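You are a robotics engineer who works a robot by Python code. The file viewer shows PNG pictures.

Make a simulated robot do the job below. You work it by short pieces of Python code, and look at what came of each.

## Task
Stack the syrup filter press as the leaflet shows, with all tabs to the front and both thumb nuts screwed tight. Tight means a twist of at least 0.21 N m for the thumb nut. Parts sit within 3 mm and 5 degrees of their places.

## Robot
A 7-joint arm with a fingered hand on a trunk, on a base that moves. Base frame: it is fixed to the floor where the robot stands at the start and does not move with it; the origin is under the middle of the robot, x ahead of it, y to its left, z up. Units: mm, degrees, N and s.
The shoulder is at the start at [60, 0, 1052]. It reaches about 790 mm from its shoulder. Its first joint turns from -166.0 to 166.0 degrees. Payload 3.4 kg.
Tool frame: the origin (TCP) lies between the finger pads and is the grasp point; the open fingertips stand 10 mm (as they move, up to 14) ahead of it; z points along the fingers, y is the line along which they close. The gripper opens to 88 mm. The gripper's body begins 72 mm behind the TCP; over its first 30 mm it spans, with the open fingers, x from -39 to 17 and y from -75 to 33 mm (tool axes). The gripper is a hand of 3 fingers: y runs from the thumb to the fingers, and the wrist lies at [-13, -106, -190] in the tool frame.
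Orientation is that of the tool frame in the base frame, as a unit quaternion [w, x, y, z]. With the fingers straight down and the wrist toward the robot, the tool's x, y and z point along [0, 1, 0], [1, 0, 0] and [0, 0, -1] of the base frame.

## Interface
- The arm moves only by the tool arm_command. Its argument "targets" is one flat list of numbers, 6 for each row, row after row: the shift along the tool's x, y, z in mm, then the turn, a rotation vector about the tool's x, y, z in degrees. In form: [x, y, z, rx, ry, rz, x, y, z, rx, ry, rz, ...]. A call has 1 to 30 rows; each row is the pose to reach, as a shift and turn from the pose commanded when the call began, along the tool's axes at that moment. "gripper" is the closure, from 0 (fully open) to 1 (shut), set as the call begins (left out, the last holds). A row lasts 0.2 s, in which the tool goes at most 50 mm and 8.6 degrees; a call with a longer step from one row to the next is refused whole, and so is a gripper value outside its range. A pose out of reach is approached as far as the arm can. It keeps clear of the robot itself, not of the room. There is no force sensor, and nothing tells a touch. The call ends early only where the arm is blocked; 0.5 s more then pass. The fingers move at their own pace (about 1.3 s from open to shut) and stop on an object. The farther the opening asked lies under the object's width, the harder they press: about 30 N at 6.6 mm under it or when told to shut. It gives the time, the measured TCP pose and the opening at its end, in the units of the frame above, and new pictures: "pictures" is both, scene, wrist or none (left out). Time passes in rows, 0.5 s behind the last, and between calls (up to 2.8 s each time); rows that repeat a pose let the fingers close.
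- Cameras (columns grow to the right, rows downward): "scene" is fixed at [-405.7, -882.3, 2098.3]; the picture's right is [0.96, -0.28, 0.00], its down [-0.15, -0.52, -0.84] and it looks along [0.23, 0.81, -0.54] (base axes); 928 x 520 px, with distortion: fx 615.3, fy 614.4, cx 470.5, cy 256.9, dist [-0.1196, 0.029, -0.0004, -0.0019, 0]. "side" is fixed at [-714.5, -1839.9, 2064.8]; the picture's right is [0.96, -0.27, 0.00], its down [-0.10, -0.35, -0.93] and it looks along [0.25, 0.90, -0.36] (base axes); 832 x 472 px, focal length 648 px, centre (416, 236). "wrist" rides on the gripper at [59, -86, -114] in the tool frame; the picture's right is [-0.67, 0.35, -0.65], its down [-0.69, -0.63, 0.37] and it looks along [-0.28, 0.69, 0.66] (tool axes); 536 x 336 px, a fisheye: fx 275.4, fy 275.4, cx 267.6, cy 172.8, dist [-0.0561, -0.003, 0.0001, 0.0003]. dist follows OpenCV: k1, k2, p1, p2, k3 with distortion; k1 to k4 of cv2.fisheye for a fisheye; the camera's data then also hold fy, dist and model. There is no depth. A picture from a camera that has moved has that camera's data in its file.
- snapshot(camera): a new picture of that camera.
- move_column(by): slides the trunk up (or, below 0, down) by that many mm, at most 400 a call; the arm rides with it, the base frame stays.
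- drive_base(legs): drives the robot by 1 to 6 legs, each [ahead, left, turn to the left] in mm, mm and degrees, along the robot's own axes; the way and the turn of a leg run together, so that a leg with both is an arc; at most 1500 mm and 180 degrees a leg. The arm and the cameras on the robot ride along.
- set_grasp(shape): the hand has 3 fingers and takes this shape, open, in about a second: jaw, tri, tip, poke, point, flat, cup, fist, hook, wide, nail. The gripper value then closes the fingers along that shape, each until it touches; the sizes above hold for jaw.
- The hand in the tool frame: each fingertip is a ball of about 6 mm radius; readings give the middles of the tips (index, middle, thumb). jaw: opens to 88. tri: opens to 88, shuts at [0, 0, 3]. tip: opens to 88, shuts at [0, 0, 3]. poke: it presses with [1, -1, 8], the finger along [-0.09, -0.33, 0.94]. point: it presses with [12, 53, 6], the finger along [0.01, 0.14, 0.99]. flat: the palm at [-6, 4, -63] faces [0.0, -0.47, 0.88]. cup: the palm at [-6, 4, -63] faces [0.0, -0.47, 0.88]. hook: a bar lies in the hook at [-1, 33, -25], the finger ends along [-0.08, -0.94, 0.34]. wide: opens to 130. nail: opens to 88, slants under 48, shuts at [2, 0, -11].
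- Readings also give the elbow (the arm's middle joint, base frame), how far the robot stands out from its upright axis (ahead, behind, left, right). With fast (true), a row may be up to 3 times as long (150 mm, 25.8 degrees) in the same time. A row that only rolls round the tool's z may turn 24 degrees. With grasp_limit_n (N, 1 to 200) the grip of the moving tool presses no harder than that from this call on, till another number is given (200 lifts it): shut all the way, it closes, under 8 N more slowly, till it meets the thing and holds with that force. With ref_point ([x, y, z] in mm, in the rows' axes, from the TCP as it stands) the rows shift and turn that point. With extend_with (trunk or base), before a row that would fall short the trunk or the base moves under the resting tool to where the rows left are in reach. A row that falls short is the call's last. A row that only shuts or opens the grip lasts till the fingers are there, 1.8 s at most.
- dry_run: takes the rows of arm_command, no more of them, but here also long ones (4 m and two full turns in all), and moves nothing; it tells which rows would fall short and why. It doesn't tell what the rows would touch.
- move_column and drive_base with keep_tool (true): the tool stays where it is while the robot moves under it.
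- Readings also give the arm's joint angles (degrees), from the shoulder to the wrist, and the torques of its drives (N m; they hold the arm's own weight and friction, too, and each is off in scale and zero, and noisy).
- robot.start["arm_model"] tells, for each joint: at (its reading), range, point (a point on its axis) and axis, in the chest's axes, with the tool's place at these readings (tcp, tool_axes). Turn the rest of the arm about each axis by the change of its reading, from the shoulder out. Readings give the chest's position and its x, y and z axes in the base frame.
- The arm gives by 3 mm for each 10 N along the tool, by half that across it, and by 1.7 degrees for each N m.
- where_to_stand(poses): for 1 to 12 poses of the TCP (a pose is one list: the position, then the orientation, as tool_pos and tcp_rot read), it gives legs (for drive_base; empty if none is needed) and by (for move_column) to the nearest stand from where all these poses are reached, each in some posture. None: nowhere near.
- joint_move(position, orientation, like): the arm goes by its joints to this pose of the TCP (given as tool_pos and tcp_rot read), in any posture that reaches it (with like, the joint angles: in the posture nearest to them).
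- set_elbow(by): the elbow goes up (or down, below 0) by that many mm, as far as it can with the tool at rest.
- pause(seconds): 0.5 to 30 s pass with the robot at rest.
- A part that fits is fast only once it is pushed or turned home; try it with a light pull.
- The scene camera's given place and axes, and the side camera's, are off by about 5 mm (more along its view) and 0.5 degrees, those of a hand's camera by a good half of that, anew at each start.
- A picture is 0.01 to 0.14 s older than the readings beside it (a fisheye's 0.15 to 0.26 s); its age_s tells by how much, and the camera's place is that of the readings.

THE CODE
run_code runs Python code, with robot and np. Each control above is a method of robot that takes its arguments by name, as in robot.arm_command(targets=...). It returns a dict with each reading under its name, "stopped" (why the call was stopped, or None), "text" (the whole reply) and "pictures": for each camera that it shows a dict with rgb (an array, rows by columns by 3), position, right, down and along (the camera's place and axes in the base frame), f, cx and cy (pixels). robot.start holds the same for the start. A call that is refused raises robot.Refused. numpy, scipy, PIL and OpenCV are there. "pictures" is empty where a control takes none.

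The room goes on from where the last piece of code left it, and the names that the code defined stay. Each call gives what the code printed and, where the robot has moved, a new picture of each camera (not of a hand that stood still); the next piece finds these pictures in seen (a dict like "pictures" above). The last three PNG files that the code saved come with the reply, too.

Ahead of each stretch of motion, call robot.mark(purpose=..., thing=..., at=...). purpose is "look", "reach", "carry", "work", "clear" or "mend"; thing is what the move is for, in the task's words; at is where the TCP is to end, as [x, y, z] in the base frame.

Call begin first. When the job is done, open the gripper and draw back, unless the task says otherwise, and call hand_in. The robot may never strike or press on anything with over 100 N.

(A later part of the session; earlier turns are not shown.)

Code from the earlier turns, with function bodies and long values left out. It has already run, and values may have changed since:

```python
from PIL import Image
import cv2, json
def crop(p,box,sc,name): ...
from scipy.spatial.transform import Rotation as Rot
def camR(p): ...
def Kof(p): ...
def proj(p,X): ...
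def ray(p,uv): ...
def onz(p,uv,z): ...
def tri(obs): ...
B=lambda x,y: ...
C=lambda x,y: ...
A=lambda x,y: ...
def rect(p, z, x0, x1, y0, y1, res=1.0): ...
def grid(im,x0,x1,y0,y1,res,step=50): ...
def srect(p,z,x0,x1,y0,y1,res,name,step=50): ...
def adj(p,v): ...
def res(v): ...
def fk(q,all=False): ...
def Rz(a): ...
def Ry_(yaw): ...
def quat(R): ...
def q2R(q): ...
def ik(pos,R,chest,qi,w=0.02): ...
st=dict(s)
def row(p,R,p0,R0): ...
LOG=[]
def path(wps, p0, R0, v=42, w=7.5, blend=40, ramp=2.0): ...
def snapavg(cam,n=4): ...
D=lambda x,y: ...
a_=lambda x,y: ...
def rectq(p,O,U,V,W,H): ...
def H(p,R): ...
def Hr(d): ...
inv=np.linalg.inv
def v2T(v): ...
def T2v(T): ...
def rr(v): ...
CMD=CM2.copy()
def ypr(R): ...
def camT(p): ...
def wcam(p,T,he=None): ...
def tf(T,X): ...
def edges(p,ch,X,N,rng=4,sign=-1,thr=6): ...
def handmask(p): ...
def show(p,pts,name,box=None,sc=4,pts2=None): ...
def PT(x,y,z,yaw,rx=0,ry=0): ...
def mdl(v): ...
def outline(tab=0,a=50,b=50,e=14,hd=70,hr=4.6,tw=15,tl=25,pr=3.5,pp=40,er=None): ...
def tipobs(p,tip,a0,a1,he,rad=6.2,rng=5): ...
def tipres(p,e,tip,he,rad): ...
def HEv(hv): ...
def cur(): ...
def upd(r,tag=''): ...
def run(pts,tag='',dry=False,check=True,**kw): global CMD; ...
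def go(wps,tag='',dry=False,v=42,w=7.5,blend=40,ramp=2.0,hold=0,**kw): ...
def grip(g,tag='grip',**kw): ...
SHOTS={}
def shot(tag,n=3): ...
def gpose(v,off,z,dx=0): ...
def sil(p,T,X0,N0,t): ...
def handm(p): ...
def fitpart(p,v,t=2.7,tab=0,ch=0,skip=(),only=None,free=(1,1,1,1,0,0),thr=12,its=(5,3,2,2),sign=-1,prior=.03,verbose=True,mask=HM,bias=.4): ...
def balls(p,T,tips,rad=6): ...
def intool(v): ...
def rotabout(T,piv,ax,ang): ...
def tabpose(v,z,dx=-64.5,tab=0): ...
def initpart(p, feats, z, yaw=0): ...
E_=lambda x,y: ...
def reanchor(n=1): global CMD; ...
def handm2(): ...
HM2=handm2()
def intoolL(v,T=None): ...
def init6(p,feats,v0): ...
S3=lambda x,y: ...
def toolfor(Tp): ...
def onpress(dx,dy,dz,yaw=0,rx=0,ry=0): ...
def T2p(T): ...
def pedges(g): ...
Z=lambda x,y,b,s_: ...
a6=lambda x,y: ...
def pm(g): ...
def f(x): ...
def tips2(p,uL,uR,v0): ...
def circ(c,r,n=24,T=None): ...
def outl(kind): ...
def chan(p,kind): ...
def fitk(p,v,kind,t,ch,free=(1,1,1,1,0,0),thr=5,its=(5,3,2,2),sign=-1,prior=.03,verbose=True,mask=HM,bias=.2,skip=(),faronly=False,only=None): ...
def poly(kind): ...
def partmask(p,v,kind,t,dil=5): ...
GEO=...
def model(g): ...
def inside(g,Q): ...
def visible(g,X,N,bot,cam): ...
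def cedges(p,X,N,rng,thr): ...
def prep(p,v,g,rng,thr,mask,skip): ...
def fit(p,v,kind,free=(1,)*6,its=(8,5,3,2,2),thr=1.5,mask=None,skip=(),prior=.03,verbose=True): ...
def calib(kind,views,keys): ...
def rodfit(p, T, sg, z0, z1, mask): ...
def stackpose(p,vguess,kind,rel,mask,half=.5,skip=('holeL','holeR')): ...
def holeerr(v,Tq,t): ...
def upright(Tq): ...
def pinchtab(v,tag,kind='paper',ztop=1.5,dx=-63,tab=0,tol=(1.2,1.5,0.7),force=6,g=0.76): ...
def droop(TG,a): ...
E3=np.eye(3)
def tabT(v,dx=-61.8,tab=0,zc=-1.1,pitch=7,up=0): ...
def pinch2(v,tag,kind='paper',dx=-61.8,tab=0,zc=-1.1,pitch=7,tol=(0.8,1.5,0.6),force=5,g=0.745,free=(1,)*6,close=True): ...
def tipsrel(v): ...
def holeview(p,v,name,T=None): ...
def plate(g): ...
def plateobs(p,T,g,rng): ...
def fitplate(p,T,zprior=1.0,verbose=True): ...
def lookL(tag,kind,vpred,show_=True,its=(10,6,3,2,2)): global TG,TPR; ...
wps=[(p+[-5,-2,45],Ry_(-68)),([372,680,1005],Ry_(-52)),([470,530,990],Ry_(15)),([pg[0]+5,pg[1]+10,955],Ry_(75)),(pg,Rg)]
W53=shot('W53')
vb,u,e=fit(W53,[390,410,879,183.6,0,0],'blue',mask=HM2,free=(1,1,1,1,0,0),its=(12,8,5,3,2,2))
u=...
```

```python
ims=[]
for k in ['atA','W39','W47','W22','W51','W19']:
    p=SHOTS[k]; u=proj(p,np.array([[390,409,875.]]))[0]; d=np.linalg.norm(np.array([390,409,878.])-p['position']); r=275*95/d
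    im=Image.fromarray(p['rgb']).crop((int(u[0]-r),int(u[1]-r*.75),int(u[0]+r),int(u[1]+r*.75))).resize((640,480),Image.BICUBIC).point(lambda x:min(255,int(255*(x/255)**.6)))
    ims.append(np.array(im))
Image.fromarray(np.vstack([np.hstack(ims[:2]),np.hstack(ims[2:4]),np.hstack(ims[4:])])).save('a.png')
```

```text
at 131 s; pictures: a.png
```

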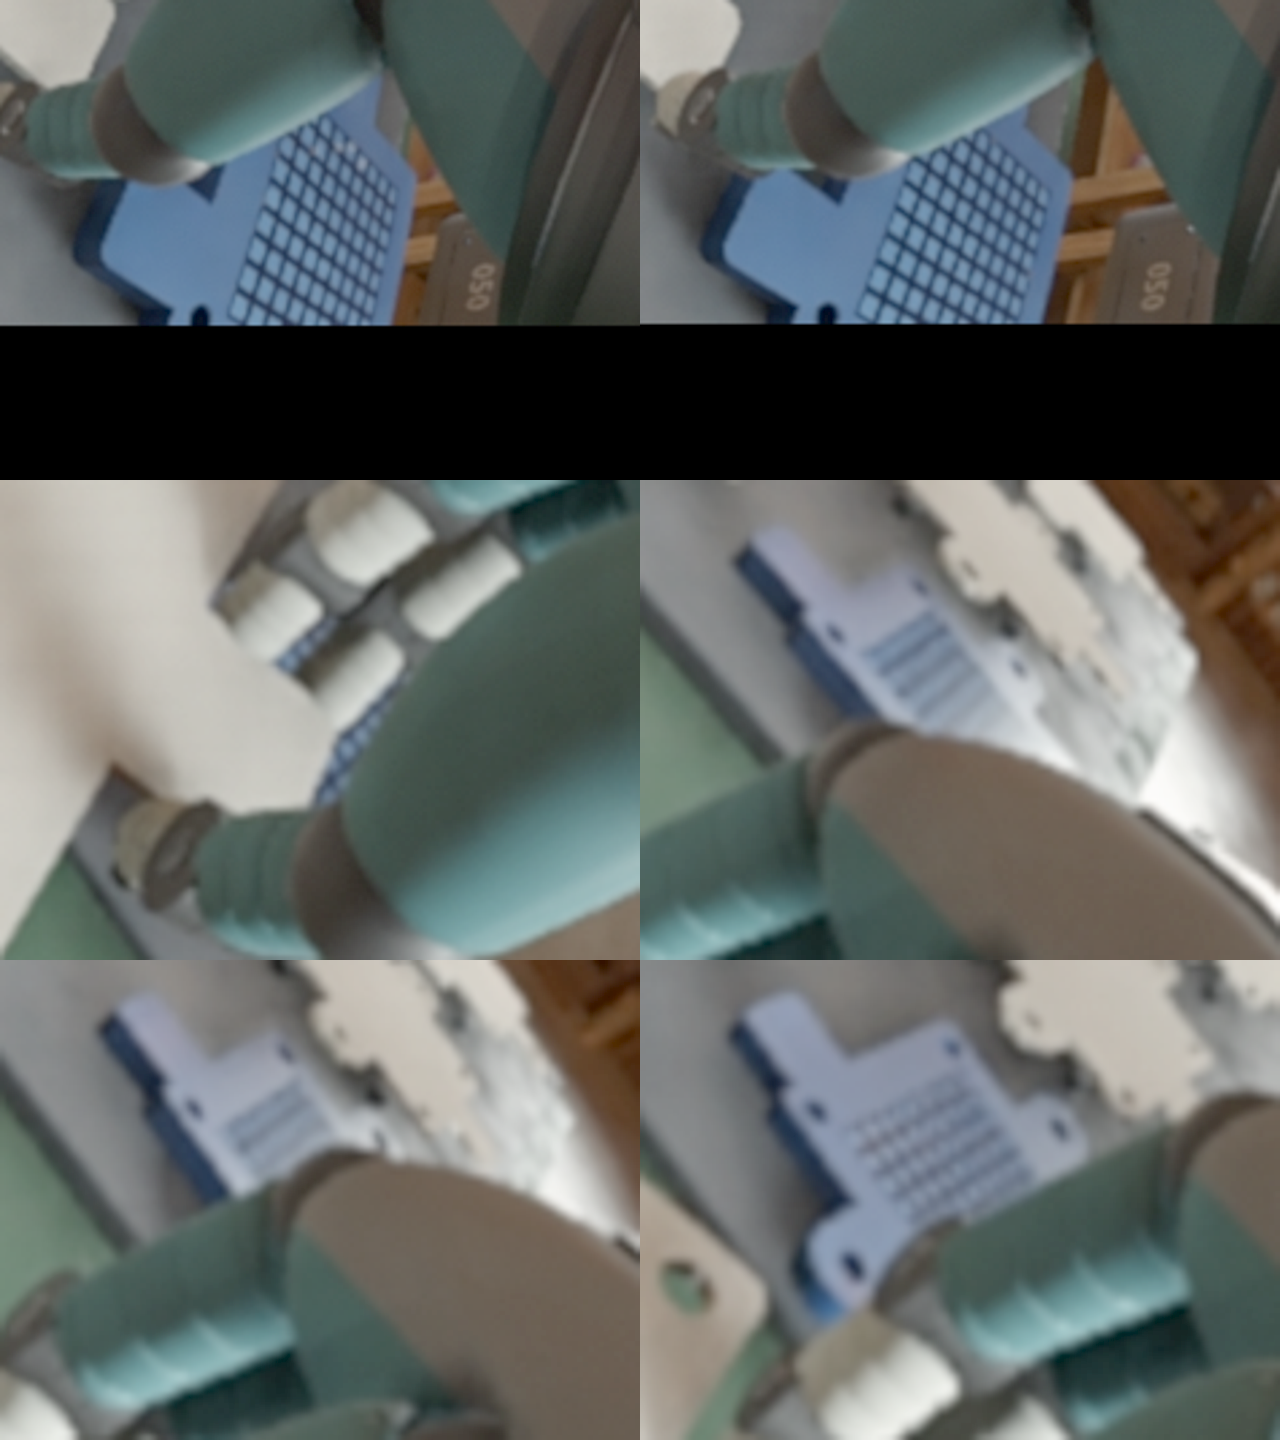

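```python
for i,l in enumerate(LOG):
    r=l[1]; print(i,l[0],r.get('shape'),r.get('grip_width'),r.get('fingertips'),r.get('joint torques'),np.round(r.get('tool_pos'),1))
print(st['text'])
```

```text
, -5.78, -0.02, -0.3, 0.01] [663.2 259.3 945.7]
16 preTab jaw 41.6 [[5.3, 27.3, 3.3], [-9.2, 27.8, 3.3], [-0.4, -27.3, 2.3]] [0.08, -10.8, -3.7, -4.62, -0.38, -0.02, 0.05] [652.3 256.3 896.8]
17 atTab jaw 41.6 [[5.3, 27.3, 3.3], [-9.2, 27.8, 3.3], [-0.4, -27.3, 2.3]] [-0.3, -9.95, -2.48, -2.97, -0.06, -0.03, 0.01] [655.3 256.3 878.3]
18 grip jaw 11.5 [[4.5, 6.7, 0.8], [-9.3, 7.1, 1.1], [0.2, -2.7, -0.1]] [-0.58, -10.48, -2.42, -3.7, -0.03, -0.19, 0.01] [654.  256.1 876.2]
19 grip jaw 21.7 [[5.0, 10.5, 1.4], [-8.9, 12.4, 1.8], [-0.2, -8.1, -0.7]] [0.39, -10.14, -2.96, -3.73, -0.37, 0.02, 0.05] [655.1 256.1 876.2]
20 grip jaw 39.1 [[5.3, 30.5, 2.6], [-9.3, 23.4, 3.1], [0.9, -22.8, 3.0]] [0.0, -8.75, -0.73, -2.31, 0.42, 0.08, -0.1] [654.9 255.6 878.9]
21 atTab jaw 44.0 [[4.6, 26.9, 2.6], [-7.8, 28.4, 2.9], [0.0, -28.8, 2.7]] [-0.41, -11.31, -3.82, -4.32, -0.4, -0.06, 0.06] [654.2 255.5 881.6]
22 grip jaw 26.0 [[5.4, 18.9, 3.0], [-9.7, 19.0, 3.1], [-0.3, -18.4, 2.3]] [0.03, -10.91, -3.58, -4.6, -0.37, -0.07, 0.02] [654.1 255.6 881.7]
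23 liftC jaw 26.0 [[5.4, 18.9, 3.0], [-9.7, 19.0, 3.1], [-0.3, -18.4, 2.3]] [-0.04, -11.3, -3.48, -4.99, -0.42, -0.04, -0.01] [652.  254.2 904.9]
24 pause jaw 26.0 [[5.4, 18.9, 3.0], [-9.7, 19.0, 3.1], [-0.3, -18.4, 2.3]] [-0.21, -10.66, -3.68, -4.78, -0.42, -0.14, 0.02] [652.1 254.3 905. ]
25 toPress jaw 26.0 [[5.4, 18.9, 3.0], [-9.7, 19.0, 3.1], [-0.3, -18.4, 2.3]] [0.14, -7.81, -2.57, -5.21, -0.58, 0.18, 0.03] [ 346.   688.4 1001.3]
26 align jaw 26.0 [[5.4, 18.9, 3.0], [-9.7, 19.0, 3.1], [-0.3, -18.4, 2.3]] [0.1, -7.95, -2.82, -4.83, -0.52, 0.06, 0.02] [376.2 702.1 990.2]
27 insert jaw 27.1 [[5.2, 18.7, 3.2], [-9.1, 18.3, 2.1], [-0.3, -18.4, 2.3]] [0.23, -7.82, -2.61, -5.44, -0.46, -0.13, 0.05] [376.7 702.4 972.5]
28 lower jaw 27.1 [[5.6, 19.4, 2.9], [-9.2, 18.6, 1.7], [-0.3, -18.4, 2.3]] [-0.43, -8.32, -2.57, -5.08, -0.36, -0.05, 0.03] [376.3 703.6 900.5]
29 flatten jaw 26.4 [[5.0, 17.4, 3.2], [-8.5, 19.6, 3.3], [-0.2, -19.0, 3.1]] [0.1, -8.66, -2.54, -4.06, -0.26, 0.27, -0.01] [376.1 700.6 899.7]
30 grip jaw 37.9 [[5.2, 25.0, 2.9], [-8.9, 26.5, 3.2], [-0.1, -25.5, 3.2]] [-0.17, -9.38, -2.94, -4.46, -0.43, 0.22, 0.04] [376.2 700.4 899.3]
31 preF1 jaw 38.1 [[5.2, 25.0, 2.9], [-8.9, 26.5, 3.2], [-0.1, -25.5, 3.2]] [-0.43, -7.92, -1.23, -5.08, 0.3, -0.22, 0.06] [571.6 244.  965.2]
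32 wide wide 127.5 [[5.7, 69.6, -11.4], [-9.5, 69.7, -9.9], [-1.0, -68.5, -11.2]] [-0.05, -7.64, -1.22, -5.25, 0.35, -0.18, 0.01] [571.6 244.1 965.2]
33 atF1 wide 113.4 [[4.4, 60.9, -5.6], [-8.9, 61.5, -4.7], [-0.6, -61.9, -5.6]] [0.34, -7.93, -0.87, -5.24, 0.32, -0.05, -0.03] [572.  257.5 883.4]
34 grip wide 96.1 [[5.6, 54.5, -0.2], [-9.3, 52.2, 1.2], [-0.5, -56.1, -1.1]] [-0.22, -6.32, -0.92, -2.55, -0.24, 0.12, 0.04] [573.  257.2 886.2]
35 liftF1 wide 89.0 [[4.7, 36.8, 6.2], [-9.2, 47.2, 2.3], [-0.4, -46.6, 0.8]] [0.22, -6.52, -0.17, -3.36, 0.13, -0.06, 0.01] [573.  258.3 902.3]
36 laydown wide 85.8 [[4.6, 49.1, 3.0], [-8.9, 49.9, 2.2], [-0.6, -49.7, 1.3]] [-0.02, -8.11, -0.26, -4.59, 0.28, 0.13, 0.02] [570.1 259.8 894.6]
37 grip wide 111.4 [[6.6, 59.8, -4.7], [-8.4, 62.3, -4.0], [-0.7, -62.4, -4.7]] [-0.12, -7.99, -0.4, -4.86, 0.27, 0.05, 0.0] [570.2 259.8 894.3]
38 overWall wide 110.9 [[6.6, 59.8, -4.7], [-8.6, 60.9, -3.2], [-0.7, -62.4, -4.7]] [-0.32, -7.28, -0.83, -4.88, 0.2, -0.07, 0.05] [540.2 254.4 923.9]
39 jaw jaw 83.3 [[4.2, 50.0, 2.7], [-8.9, 50.5, 3.6], [0.1, -52.2, 1.0]] [-0.2, -7.21, -0.59, -5.15, 0.28, -0.08, 0.02] [540.1 254.5 923.6]
40 atWall jaw 34.8 [[4.3, 23.0, 3.0], [-9.5, 22.2, 2.3], [-0.4, -24.1, 2.5]] [0.22, -7.57, -0.32, -4.53, 0.38, -0.04, 0.01] [547.8 252.5 885.1]
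41 grip jaw 16.4 [[6.1, 13.3, 3.2], [-10.7, 12.6, 2.7], [-0.6, -10.8, 0.6]] [-0.29, -7.97, -0.45, -5.53, 0.35, 0.03, 0.06] [547.8 252.4 884.8]
42 liftF1 jaw 15.7 [[6.1, 13.3, 3.2], [-11.1, 13.8, 3.3], [-0.6, -10.8, 0.6]] [-0.3, -9.12, -1.01, -6.44, 0.45, -0.15, 0.06] [549.3 251.1 916.2]
43 toPress jaw 15.1 [[3.2, 13.3, 3.0], [-9.1, 13.1, 2.7], [-0.6, -10.8, 0.6]] [-0.29, 3.05, -3.53, -6.26, -0.1, -0.75, 0.09] [ 393.   707.8 1005.6]
44 align jaw 15.2 [[3.2, 13.3, 3.0], [-9.6, 13.6, 1.1], [-0.6, -10.8, 0.6]] [0.11, 3.7, -2.98, -6.83, -0.15, -0.69, 0.01] [398.8 709.  993.7]
45 insert jaw 15.4 [[3.6, 10.6, 3.0], [-9.4, 12.0, 2.5], [-0.5, -11.8, 2.2]] [0.02, 3.57, -3.48, -4.88, -0.03, -0.52, 0.06] [397.  710.1 970.5]
46 slide jaw 7.0 [[4.5, 5.1, 0.9], [-9.9, 3.8, 1.6], [-0.5, -2.5, -1.1]] [0.57, 5.74, -3.65, -6.27, -0.02, -0.76, 0.03] [395.3 709.4 936.8]
47 slide jaw 8.1 [[6.1, 9.7, 3.0], [-10.5, 10.4, 3.4], [-0.4, -11.1, 3.0]] [0.25, 5.83, -2.9, -4.9, 0.05, -0.52, 0.03] [397.7 710.2 909.8]
48 grip jaw 30.1 [[4.2, 19.7, 2.7], [-10.4, 19.6, 3.5], [0.9, -22.6, 1.8]] [-0.18, 5.6, -2.13, -3.44, 0.05, -0.03, -0.02] [398.7 710.4 910.6]
49 preA jaw 33.9 [[4.8, 23.2, 2.7], [-9.8, 24.8, 3.0], [0.1, -24.1, 3.3]] [-0.11, 7.53, -5.6, -2.89, -0.35, -0.08, -0.01] [499.6 415.9 902.4]
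50 atA jaw 33.9 [[4.8, 23.2, 2.7], [-9.8, 24.8, 3.0], [0.1, -24.1, 3.3]] [-0.04, 7.52, -5.69, -2.75, -0.34, -0.11, 0.03] [498.6 418.5 880.3]
51 grip jaw 23.9 [[4.9, 19.1, 3.5], [-10.0, 18.9, 3.4], [0.2, -17.6, 2.2]] [-0.09, 7.89, -5.75, -3.01, -0.4, -0.03, 0.0] [498.6 418.6 880.2]
52 toPress jaw 18.8 [[5.1, 16.0, 4.4], [-10.2, 16.2, 3.4], [-1.0, -17.3, 2.7]] [0.18, 7.99, -5.48, -3.66, -0.43, 0.09, 0.07] [349.5 692.  998.3]
53 preA2 jaw 42.3 [[5.5, 27.7, 3.8], [-9.3, 28.7, 4.4], [-0.5, -29.4, 2.9]] [-0.16, 5.75, -3.76, -3.77, -0.09, -0.13, 0.07] [510.5 447.8 907.7]
54 atA2 jaw 42.3 [[5.5, 27.7, 3.8], [-9.3, 28.7, 4.4], [-0.5, -29.4, 2.9]] [0.19, 5.93, -3.46, -4.21, -0.01, -0.13, 0.06] [506.5 441.7 888.3]
55 fixA2 jaw 43.4 [[4.8, 28.2, 3.0], [-9.3, 28.7, 4.4], [-0.5, -29.4, 2.9]] [-0.46, 6.04, -3.04, -3.47, -0.1, -0.17, 0.04] [508.3 442.6 886.4]
56 grip jaw 28.3 [[4.9, 19.6, 2.8], [-9.3, 20.1, 3.5], [1.4, -17.7, 1.8]] [0.11, 6.9, -3.74, -3.94, -0.11, -0.01, -0.02] [508.5 442.2 886. ]
57 liftA2 jaw 28.2 [[4.8, 20.0, 2.3], [-9.3, 20.1, 3.5], [1.4, -17.7, 1.8]] [0.07, 5.79, -1.9, -4.48, 0.0, -0.23, -0.01] [504.4 439.1 909.3]
58 squeeze jaw 27.5 [[5.3, 18.5, 3.3], [-8.6, 20.7, 2.4], [1.4, -17.7, 1.8]] [-0.14, 5.54, -2.28, -4.68, -0.11, -0.2, 0.03] [504.4 438.9 909.3]
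59 riseA2 jaw 24.9 [[5.0, 18.7, 3.5], [-9.3, 18.9, 1.9], [1.4, -17.7, 1.8]] [0.01, 4.6, -3.14, -5.03, -0.43, 0.12, 0.06] [ 410.4  552.  1009.2]
60 align jaw 24.8 [[5.0, 18.7, 3.5], [-9.3, 18.9, 1.9], [1.4, -17.7, 1.8]] [-0.09, 8.29, -4.48, -4.44, -0.46, 0.11, 0.04] [375.1 706.  993.6]
61 align jaw 24.8 [[5.0, 18.7, 3.5], [-9.3, 18.9, 1.9], [1.4, -17.7, 1.8]] [0.19, 8.36, -4.38, -4.33, -0.46, 0.14, -0.01] [376.6 700.8 989.2]
62 insert jaw 24.8 [[5.0, 18.7, 3.5], [-9.3, 18.9, 1.9], [1.4, -17.7, 1.8]] [0.06, 8.3, -4.84, -3.75, -0.56, 0.03, 0.04] [375.2 700.4 972.4]
63 lower jaw 24.5 [[5.5, 18.3, 3.5], [-9.3, 18.9, 1.9], [1.4, -17.7, 1.8]] [0.14, 8.84, -5.15, -3.88, -0.55, -0.11, 0.06] [378.2 700.2 926.7]
64 lay jaw 24.8 [[5.5, 18.3, 3.5], [-8.9, 19.4, 3.0], [1.4, -17.7, 1.8]] [0.02, 8.59, -3.6, -2.79, -0.21, 0.26, -0.05] [377.7 703.1 925. ]
65 grip jaw 39.8 [[4.8, 26.7, 3.3], [-8.8, 25.8, 2.4], [-0.1, -28.0, 1.5]] [-0.34, 8.31, -3.19, -3.47, 0.09, 0.03, -0.03] [376.7 701.  925. ]
66 preB jaw 43.6 [[5.3, 27.0, 3.9], [-8.9, 28.4, 2.6], [-0.2, -28.7, 1.8]] [-0.37, -6.88, 7.62, -0.8, 0.4, -0.25, 0.05] [446.9 438.7 922.8]
clock: 130.6
tool_pos: [446.9, 438.7, 922.8]
tcp_rot: [0.004, -0.024, 1.0, 0.001]
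grip_width: 43.6
shape: jaw
fingertips: [[5.3, 27.0, 3.9], [-8.9, 28.4, 2.6], [-0.2, -28.7, 1.8]]
joint angles: [67.7, 81.3, 95.1, 108.7, -50.2, 69.3, -56.5]
joint torques: [-0.37, -6.88, 7.62, -0.8, 0.4, -0.25, 0.05]
elbow: [209.3, 152.4, 1098.3]
joints allow a turn about the tool's z of: [290.0, -130.0]
trunk travel left (down, up): [-525.0, 65.0]
robot x, y, heading: [21.9, 378.5, -0.1]
stands out: [493.0, 248.0, 259.0, 293.0]
chest position: [20.7, 378.3, 1054.0]
chest axes: [[1.0, -0.002, 0.0002], [0.002, 1.0, -0.0002], [-0.0002, 0.0002, 1.0]]
at 131 s; pictures: none, as the robot has not moved
```

```python
def fplane(p,x,res=4):
    ys=np.arange(-80,80,1/res); zs=np.arange(-90,20,1/res); Y,Zz=np.meshgrid(ys,zs)
    xx=np.where(Y<0,0,x)
    P=np.c_[xx.ravel(),Y.ravel(),Zz.ravel()]; u=proj(p,tf(p['T'],P)).astype(np.float32).reshape(*Y.shape,2)
    im=cv2.remap(p['rgb'],u[...,0],u[...,1],cv2.INTER_CUBIC); im=(255*(im/255.)**.7).astype(np.uint8).copy()
    for y in range(-80,80,10): cv2.line(im,(int((y+80)*res),0),(int((y+80)*res),im.shape[0]),(255,255,0) if y else (255,0,0),1) if y%20==0 else None
    for z in range(-80,20,20): cv2.line(im,(0,int((z+90)*res)),(im.shape[1],int((z+90)*res)),(255,255,0) if z else (255,0,0),1)
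    return im
ims=[fplane(SHOTS[k],5) for k in ['W29','W27','W28','W53','W31','W26']]
Image.fromarray(np.vstack([np.hstack(ims[:2]),np.hstack(ims[2:4]),np.hstack(ims[4:])])).save('a.png')
Image.fromarray(np.vstack([np.hstack([SHOTS[k]['rgb'] for k in ks]) for ks in (['W29','W27'],['W28','W26'])])).resize((1608,1008),Image.BICUBIC).save('b.png')
```

```text
at 131 s; pictures: a.png, b.png
```

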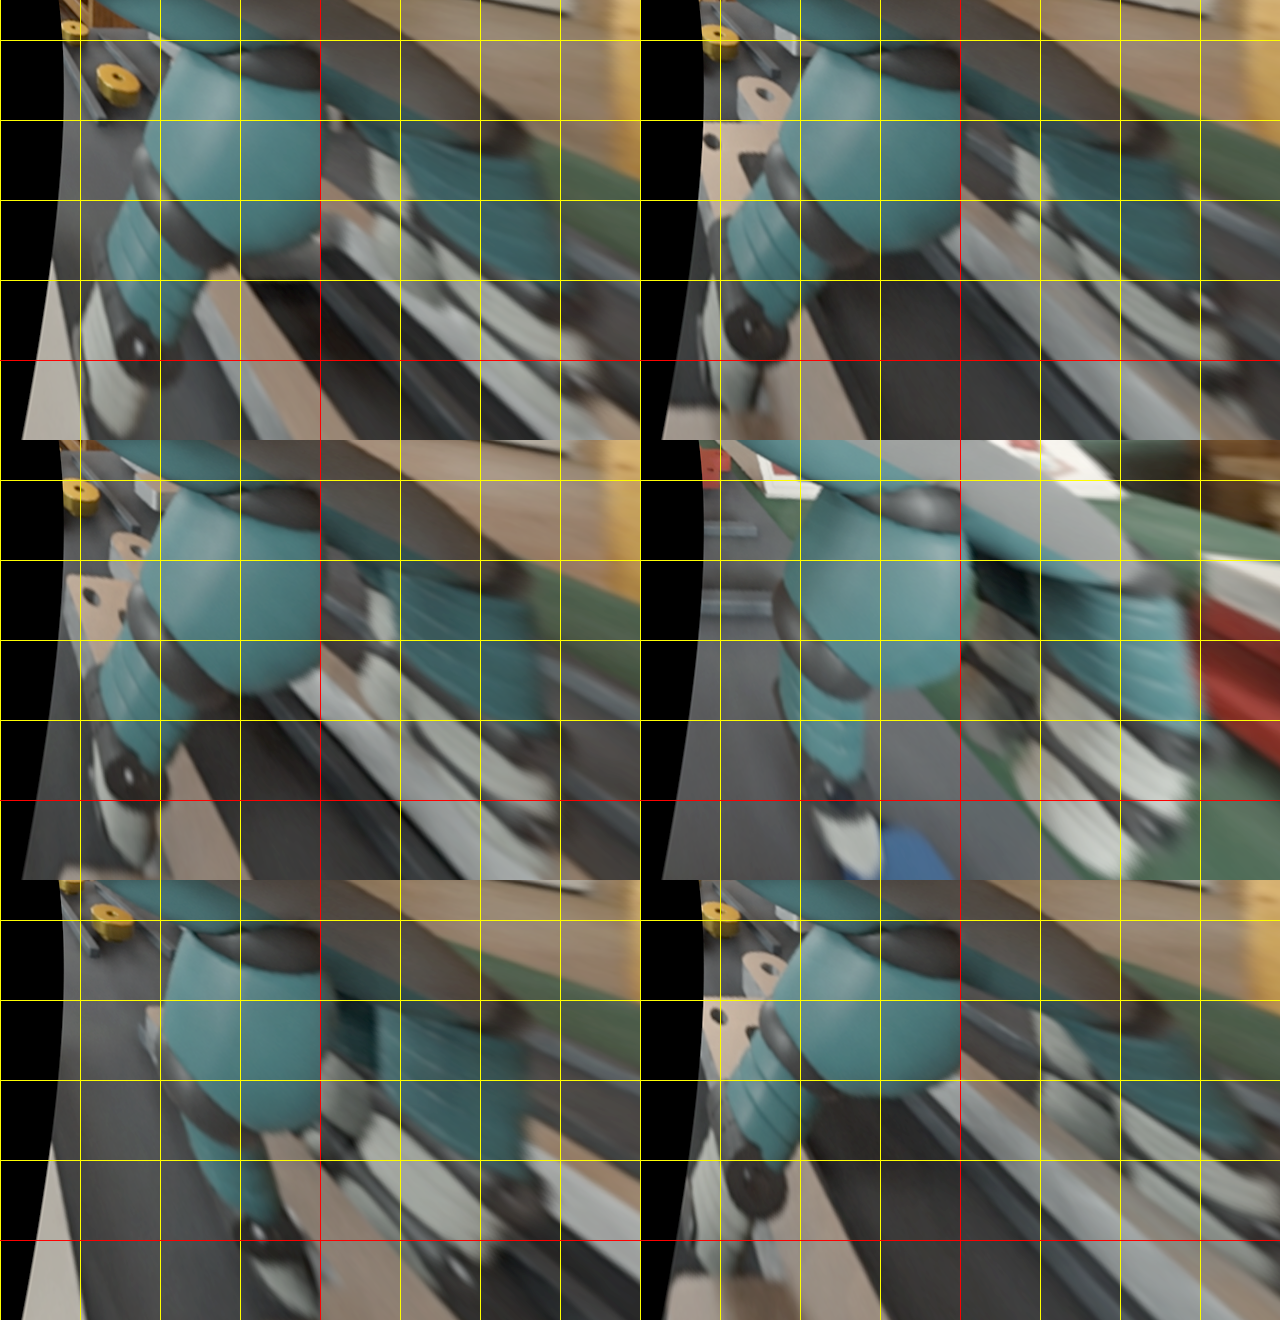

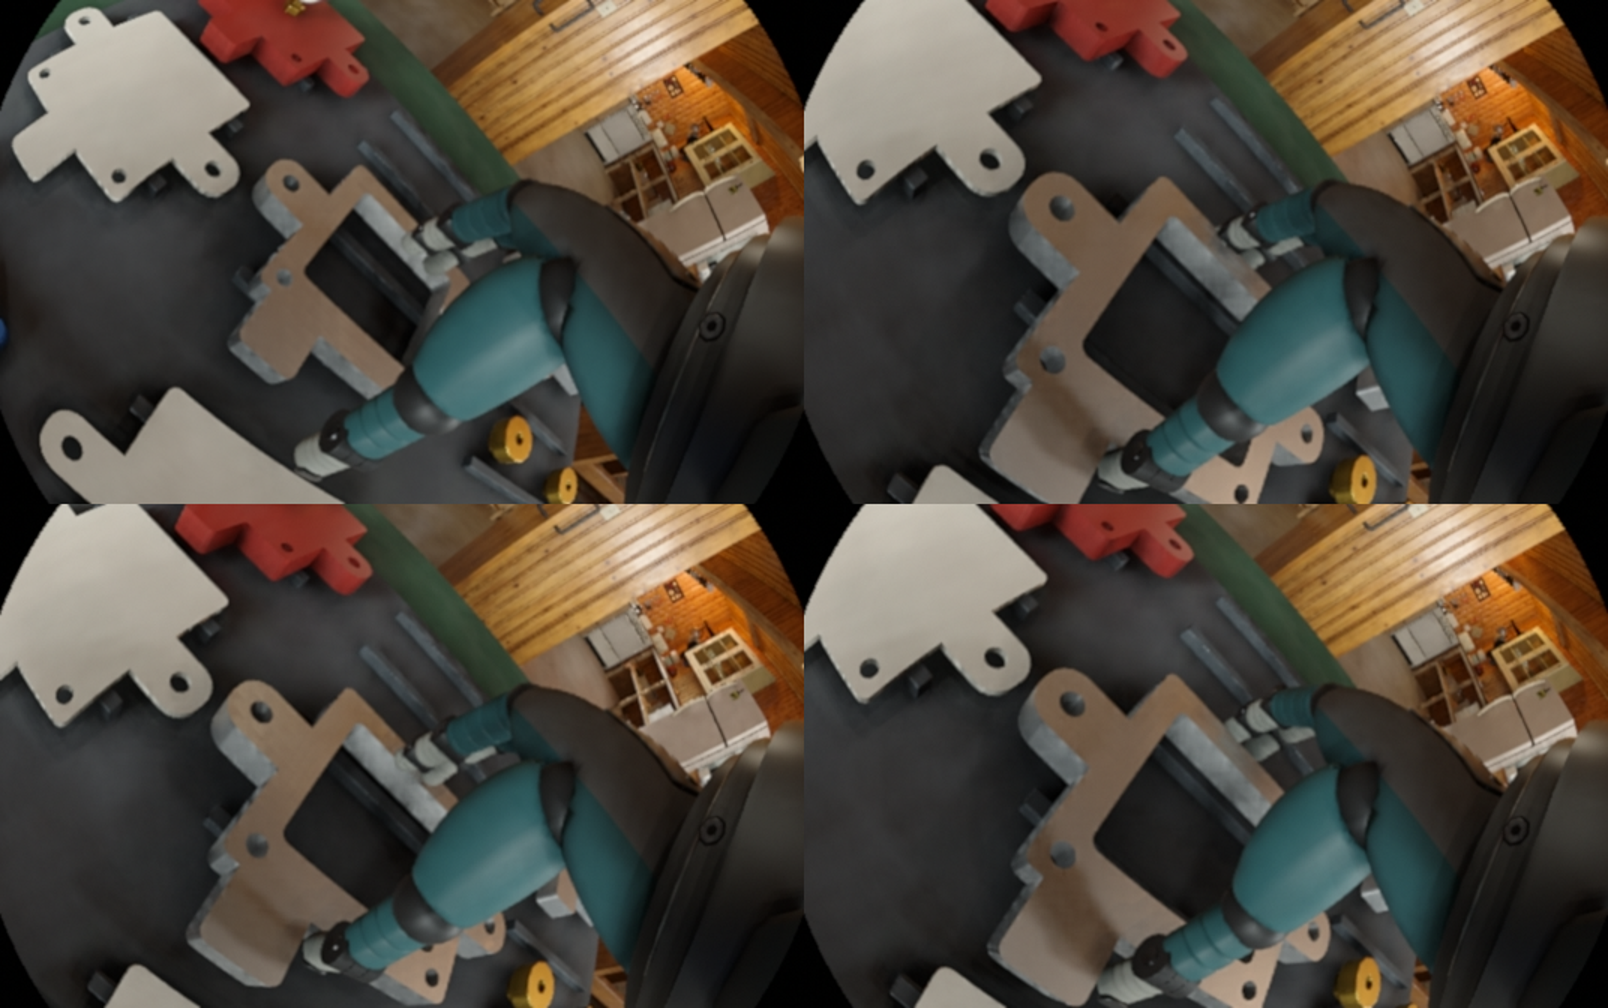

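```python
GEO['blue'].update(t=10.0,tab=-28.0,tw=13.95,tl=25.95)
vb,u,e=fit(W53,vb,'blue',mask=HM2,free=(1,1,1,1,0,0),its=(3,2,2))
pg,Rg=tabT(vb,-61.8,-28,-1.2,18); print(pg,ypr(Rg))
robot.mark(purpose='reach',thing='blue plate',at=[float(x) for x in pg])
go([tabT(vb,-63.8,-28,-1.2,18,up=14),tabT(vb,-62.3,-28,-1.2,18,up=1.0)],'atB',v=12,w=4,ramp=1.5,blend=6)
W54=shot('W54',2); vb,u,e=fit(W54,vb,'blue',mask=HM2,its=(8,5,3,2,2))
pg,Rg=tabT(vb,-61.8,-28,-1.2,18); print('off',CMD[:3,:3].T@(pg-CMD[:3,3])); tipsrel(vb)
show(W54,u,'a.png',(0,0,400,336),3,balls(W54,CMD,st['fingertips']))
```

```text
fit blue [390.5  408.7  878.32 183.63   0.     0.     0.63] n 168 mad 0.14
[449.61 440.51 879.26] [ 93.63   0.   -18.  ]
atB | t 132.5 cmd [450.11 440.54 880.26] [ 93.63   0.   -18.  ] dev [-0.9 -2.7  0.8  0.1 -0.4 -0.4] w 43.5 q [78.1, 85.3, 90.4, 124.0, -65.4, 51.6, -61.3] tq [0.21, -5.15, 6.55, -0.2, 0.21, -0.16, -0.02] 
fit blue [391.1  407.43 876.83 183.79  -0.02  -0.65   0.56] n 152 mad 0.1
off [ 1.03 -1.14  3.  ]
tips in part [[-57.3, -56.1, -1.3], [-70.4, -57.5, 4.5], [-61.7, -0.4, 2.5]]
at 132 s; pictures: scene, wrist, side, a.png
```

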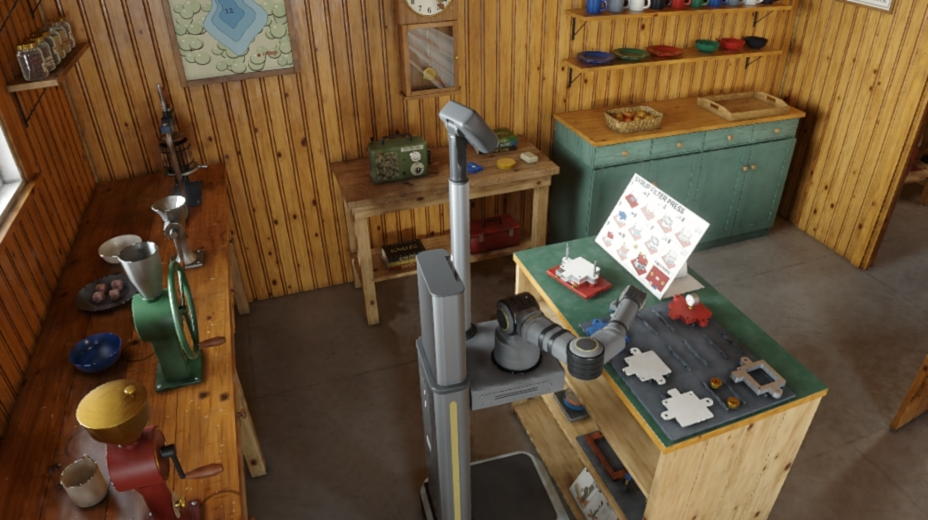

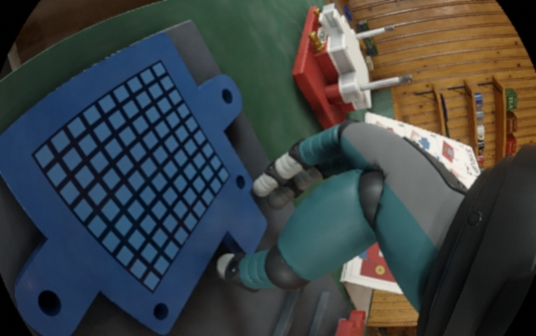

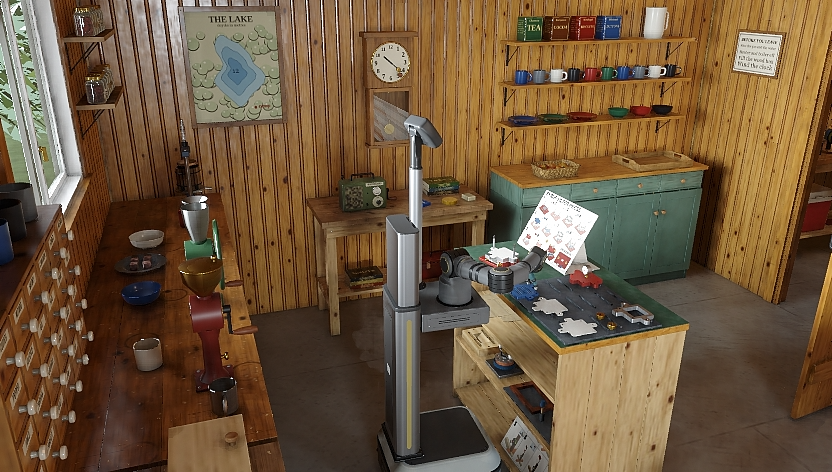

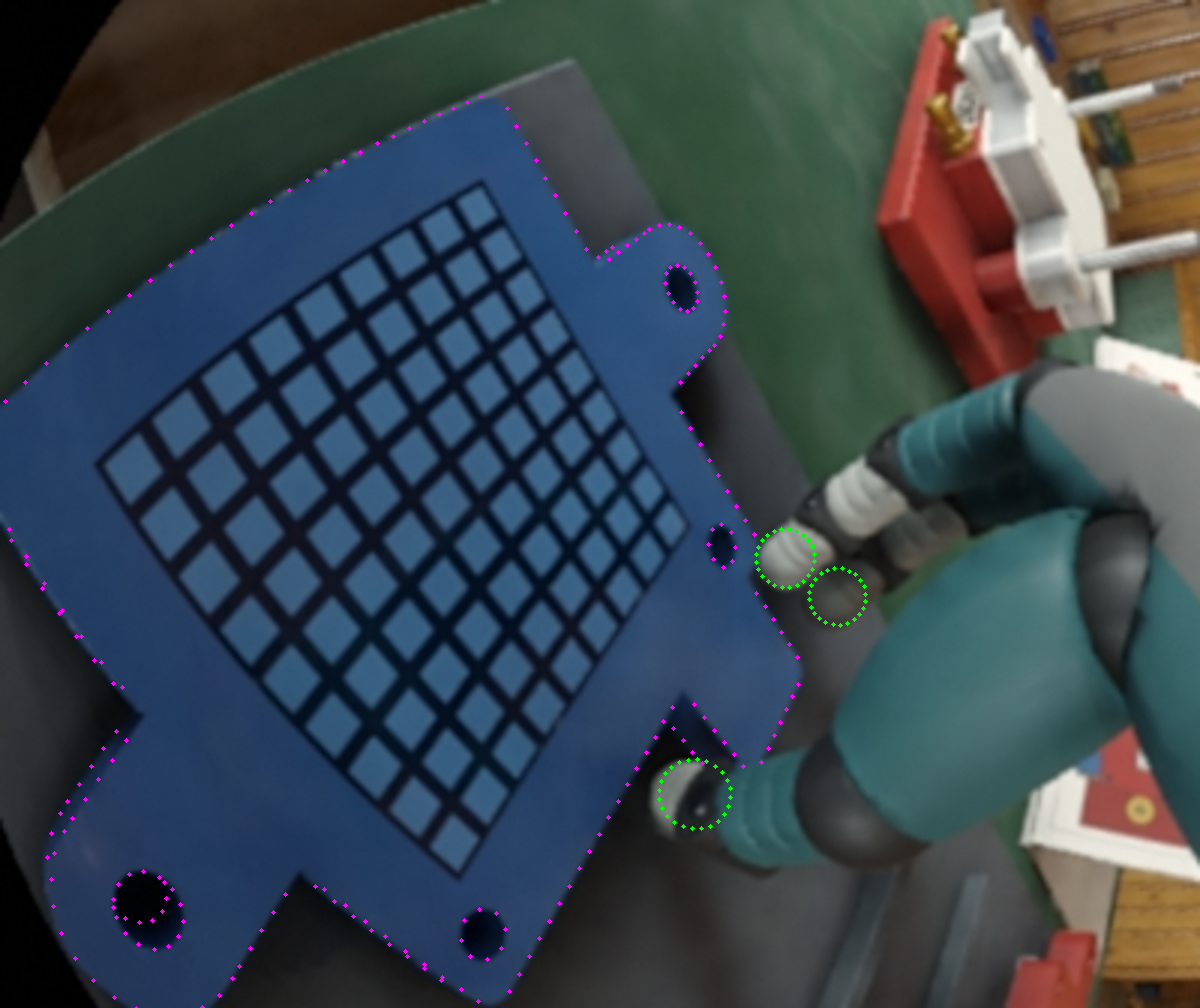

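```python
pg,Rg=tabT(vb,-61.8,-28,-1.3,18)
go([(pg,Rg)],'fixB',v=6,ramp=.5)
W55=shot('W55',2); vb,u,e=fit(W55,vb,'blue',mask=HM2,its=(5,3,2,2))
pg,Rg=tabT(vb,-61.8,-28,-1.2,18); print('off',CMD[:3,:3].T@(pg-CMD[:3,3])); tipsrel(vb)
print(tf(inv(PT(*vb))@CMD,[[5,20,3],[-9,20,3],[0,-20,2.5]]).round(1))
show(W55,u,'a.png',(0,0,400,336),3,balls(W55,CMD,st['fingertips']))
```

```text
fixB | t 133.3 cmd [450.12 439.4  876.99] [ 93.79  -0.02 -17.35] dev [-0.6 -1.4  3.   0.5 -0.5 -0.3] w 44.1 q [77.9, 85.8, 90.3, 123.2, -64.6, 52.2, -62.1] tq [-0.47, -5.74, 3.22, 0.11, 0.0, 0.87, 0.0] 
fit blue [391.72 407.69 876.7  183.66   0.52  -0.93   0.6 ] n 145 mad 0.11
off [-0.48  0.09  0.77]
tips in part [[-57.1, -55.8, -2.1], [-69.5, -56.3, 2.1], [-61.1, 0.8, -0.4]]
[[-56.4 -47.9  -2.7]
 [-69.7 -47.9   1.7]
 [-61.1  -7.9  -1. ]]
at 133 s; pictures: scene, wrist, side, a.png
```

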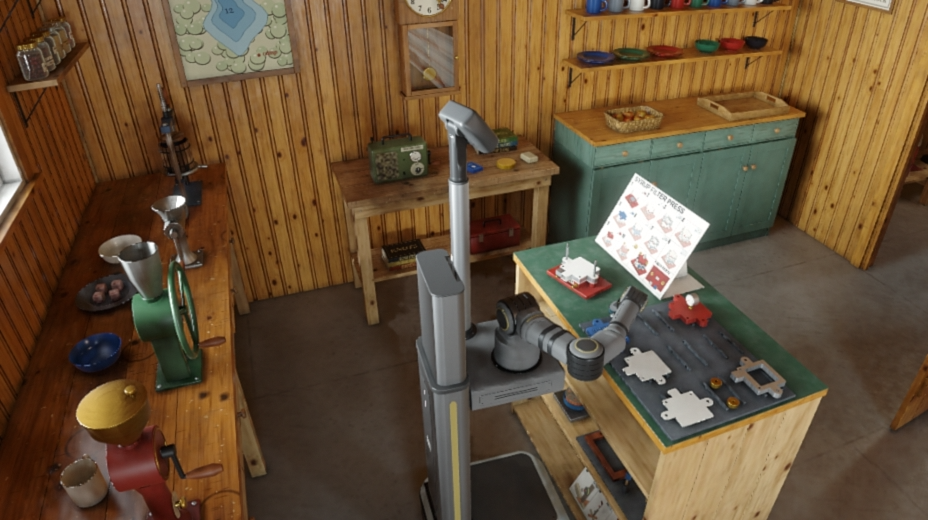

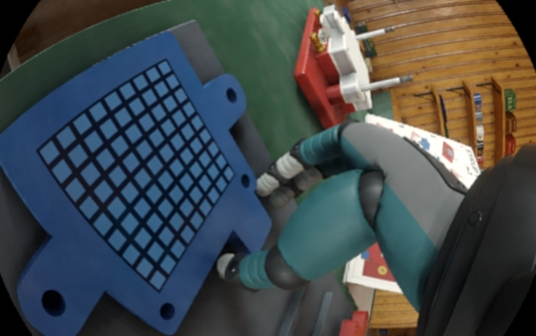

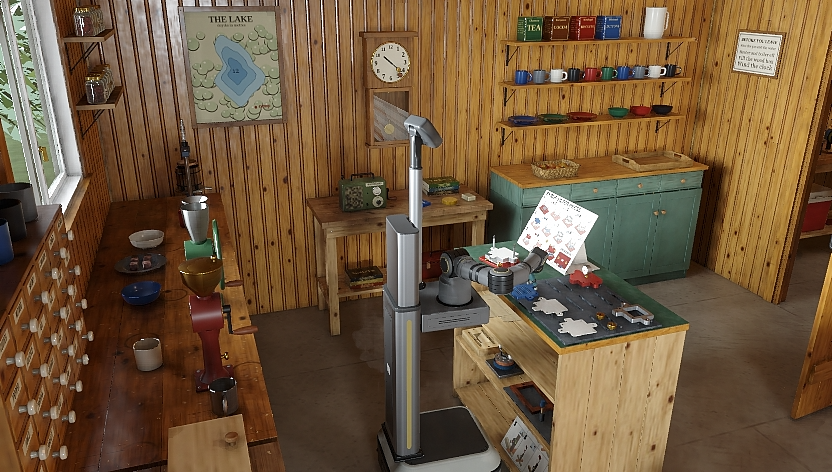

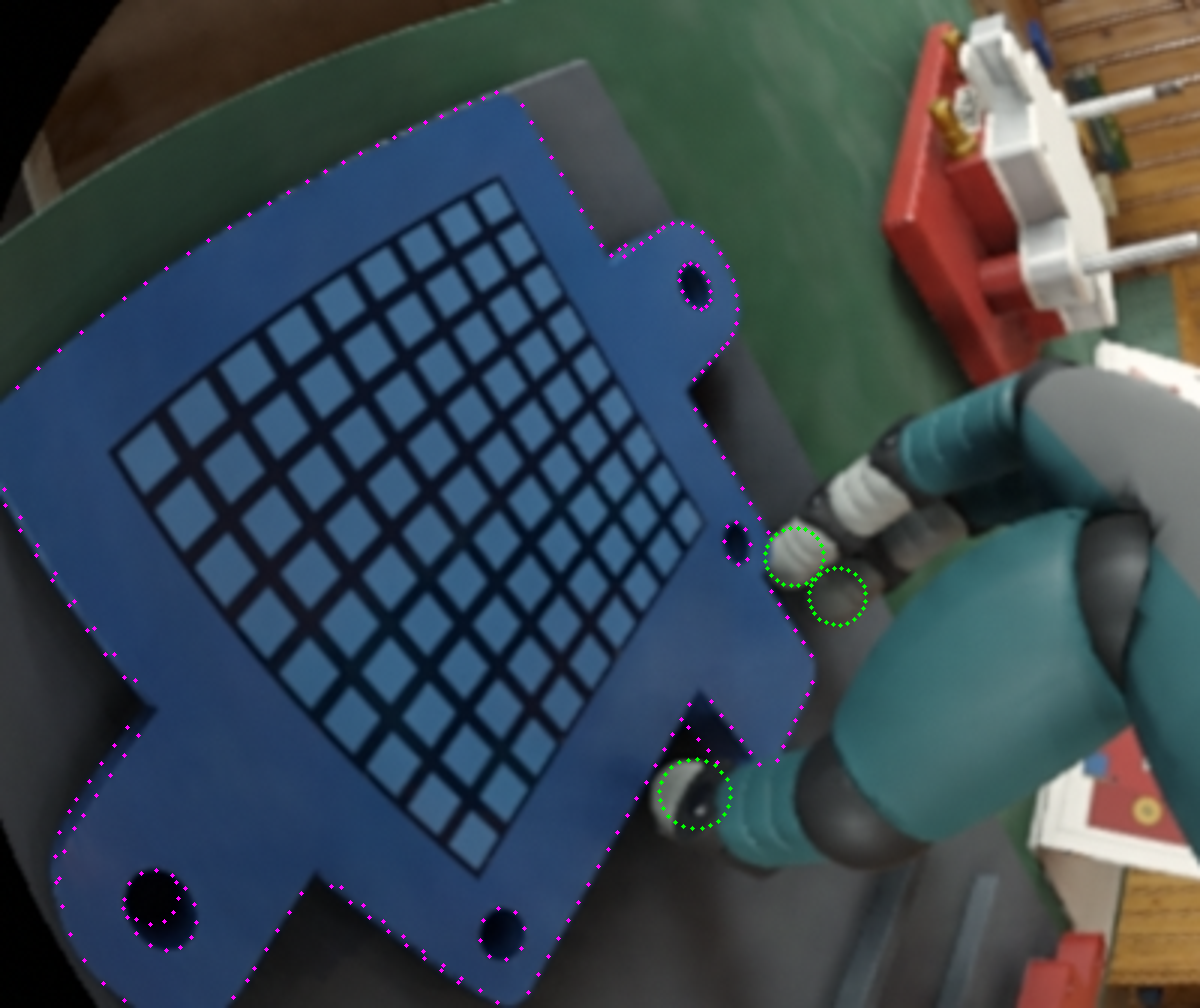

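```python
Tn=H([0,0,1.3],E3)@CMD@H([5,0,3],E3)@H([0,0,0],Rot.from_euler('y',5,degrees=True).as_matrix())@H([-5,0,-3],E3)
print(ypr(Tn[:3,:3]))
if abs(ypr(Tn[:3,:3])[2])>15:
    Tn=H([0,0,1.3],E3)@CMD@H([5,0,3],E3)@H([0,0,0],Rot.from_euler('y',-5,degrees=True).as_matrix())@H([-5,0,-3],E3)
print(ypr(Tn[:3,:3]),Tn[:3,3])
go([(Tn[:3,3],Tn[:3,:3])],'leanB',v=6,w=3,ramp=.5)
W56=shot('W56',2); vb,u,e=fit(W56,vb,'blue',mask=HM2,its=(8,5,3,2,2))
print(tf(inv(PT(*vb))@CMD,[[5,20,3],[-9,20,3],[0,-20,2.5]]).round(1))
show(W56,u,'a.png',(0,0,400,336),3,balls(W56,CMD,st['fingertips']))
```

```text
[ 93.79  -0.02 -12.35]
[ 93.79  -0.02 -12.35] [450.49 439.43 877.94]
leanB | t 134.3 cmd [450.49 439.43 877.94] [ 93.79  -0.02 -12.35] dev [-1.  -2.4  1.7  0.4 -0.5  0.1] w 43.8 q [74.7, 85.3, 90.5, 119.0, -60.9, 56.4, -61.9] tq [-0.39, -6.31, 5.03, -0.25, -0.04, 0.53, 0.01] 
fit blue [391.15 407.89 878.23 183.49   0.43  -1.28   0.54] n 146 mad 0.11
[[-56.9 -47.9  -2.7]
 [-70.5 -47.9   0.6]
 [-61.8  -7.9  -1.3]]
at 134 s; pictures: scene, wrist, side, a.png
```

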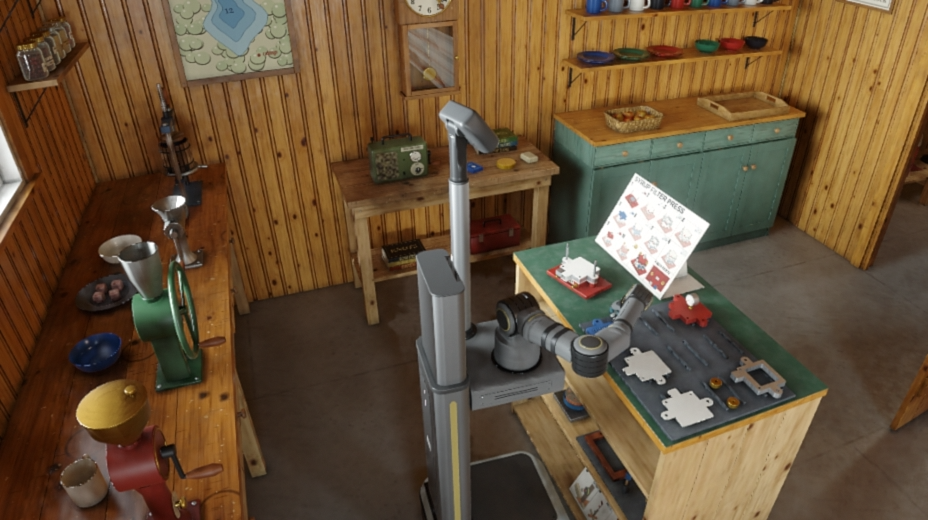

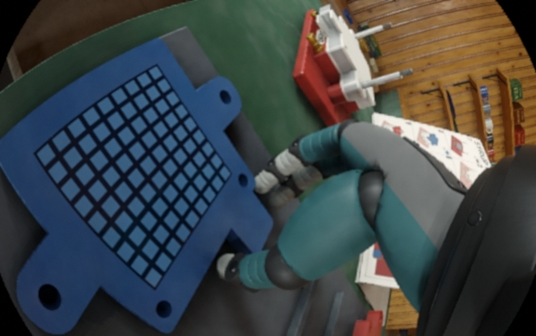

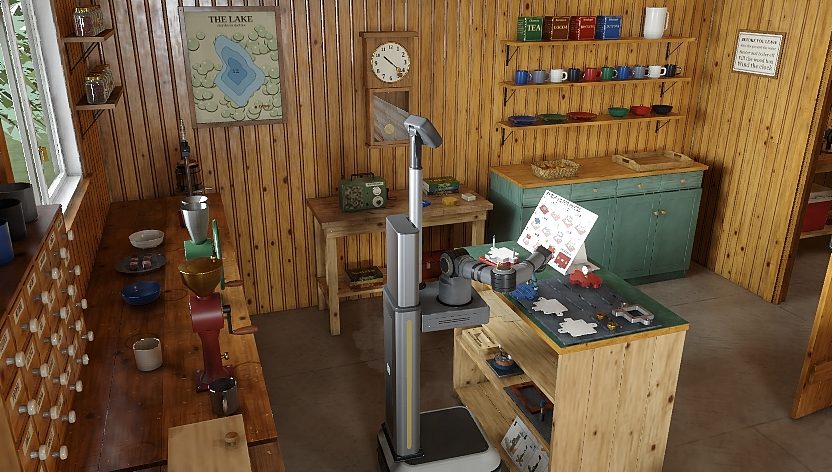

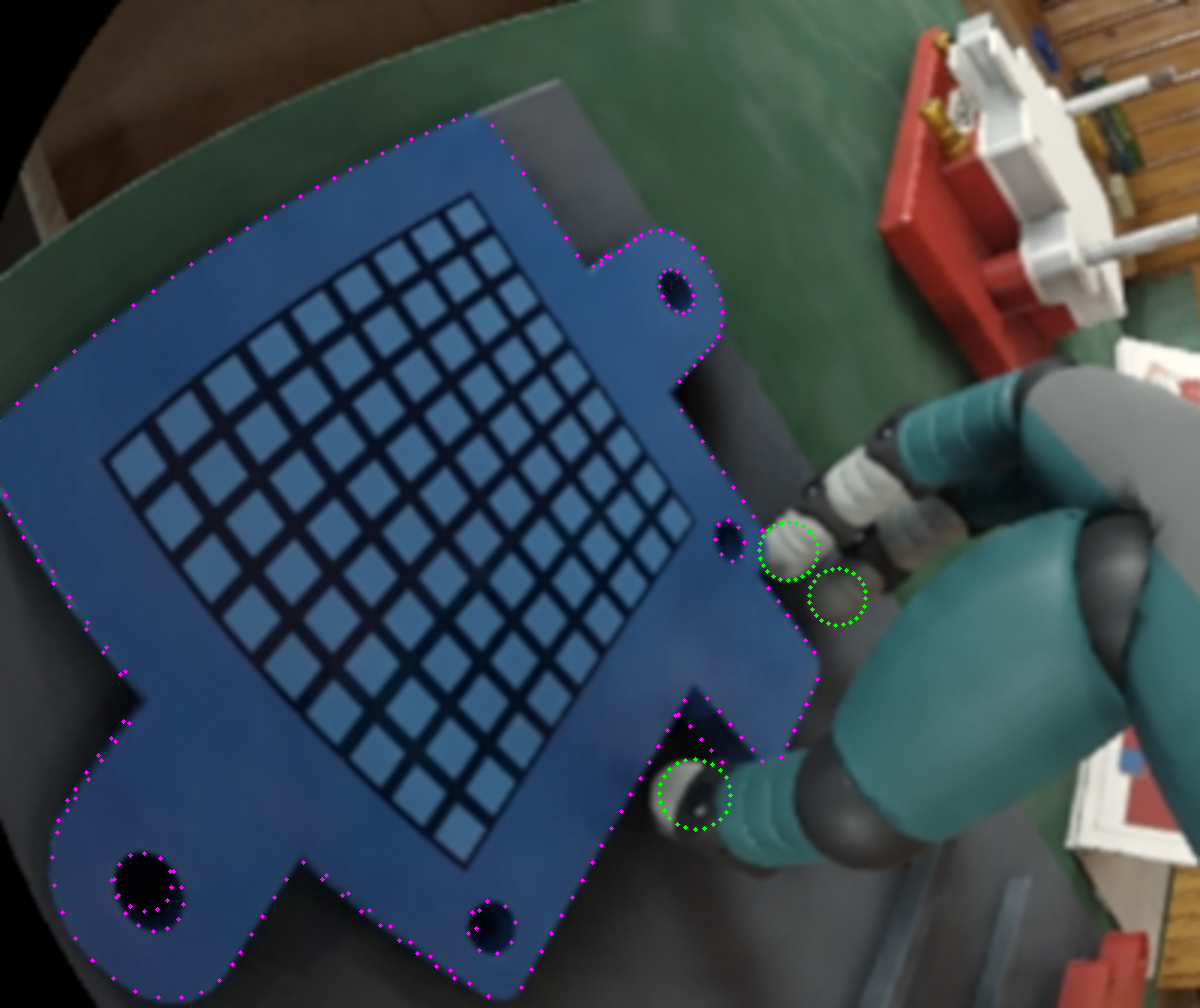

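```python
grip(0.85,grasp_limit_n=26)
W57=shot('W57',2); vb,u,e=fit(W57,vb,'blue',mask=HM2,its=(8,5,3,2,2)); print(intoolL(vb)); tipsrel(vb)
show(W57,u,'a.png',(0,0,400,336),3,balls(W57,CMD,st['fingertips']))
```

```text
grip | t 135.6 cmd [450.49 439.43 877.94] [ 93.79  -0.02 -12.35] dev [-0.8 -2.2  2.2  0.4 -0.4  0.2] w 21.2 q [74.6, 85.2, 90.4, 119.0, -60.9, 56.5, -61.9] tq [0.11, -6.25, 5.96, -1.11, -0.37, -0.01, -0.05] 
[[3.8, 17.5, 3.3], [-9.2, 16.7, 2.8], [-0.6, -17.5, 1.8]]
fit blue [391.88 407.44 877.42 182.97   0.33  -0.61   0.54] n 140 mad 0.11
[ 59.3  -28.04 -12.46   0.43  12.96   0.78]
tips in part [[-57.0, -46.4, -2.6], [-69.5, -45.7, 0.8], [-61.4, -11.4, -0.4]]
at 136 s; pictures: scene, wrist, side, a.png
```

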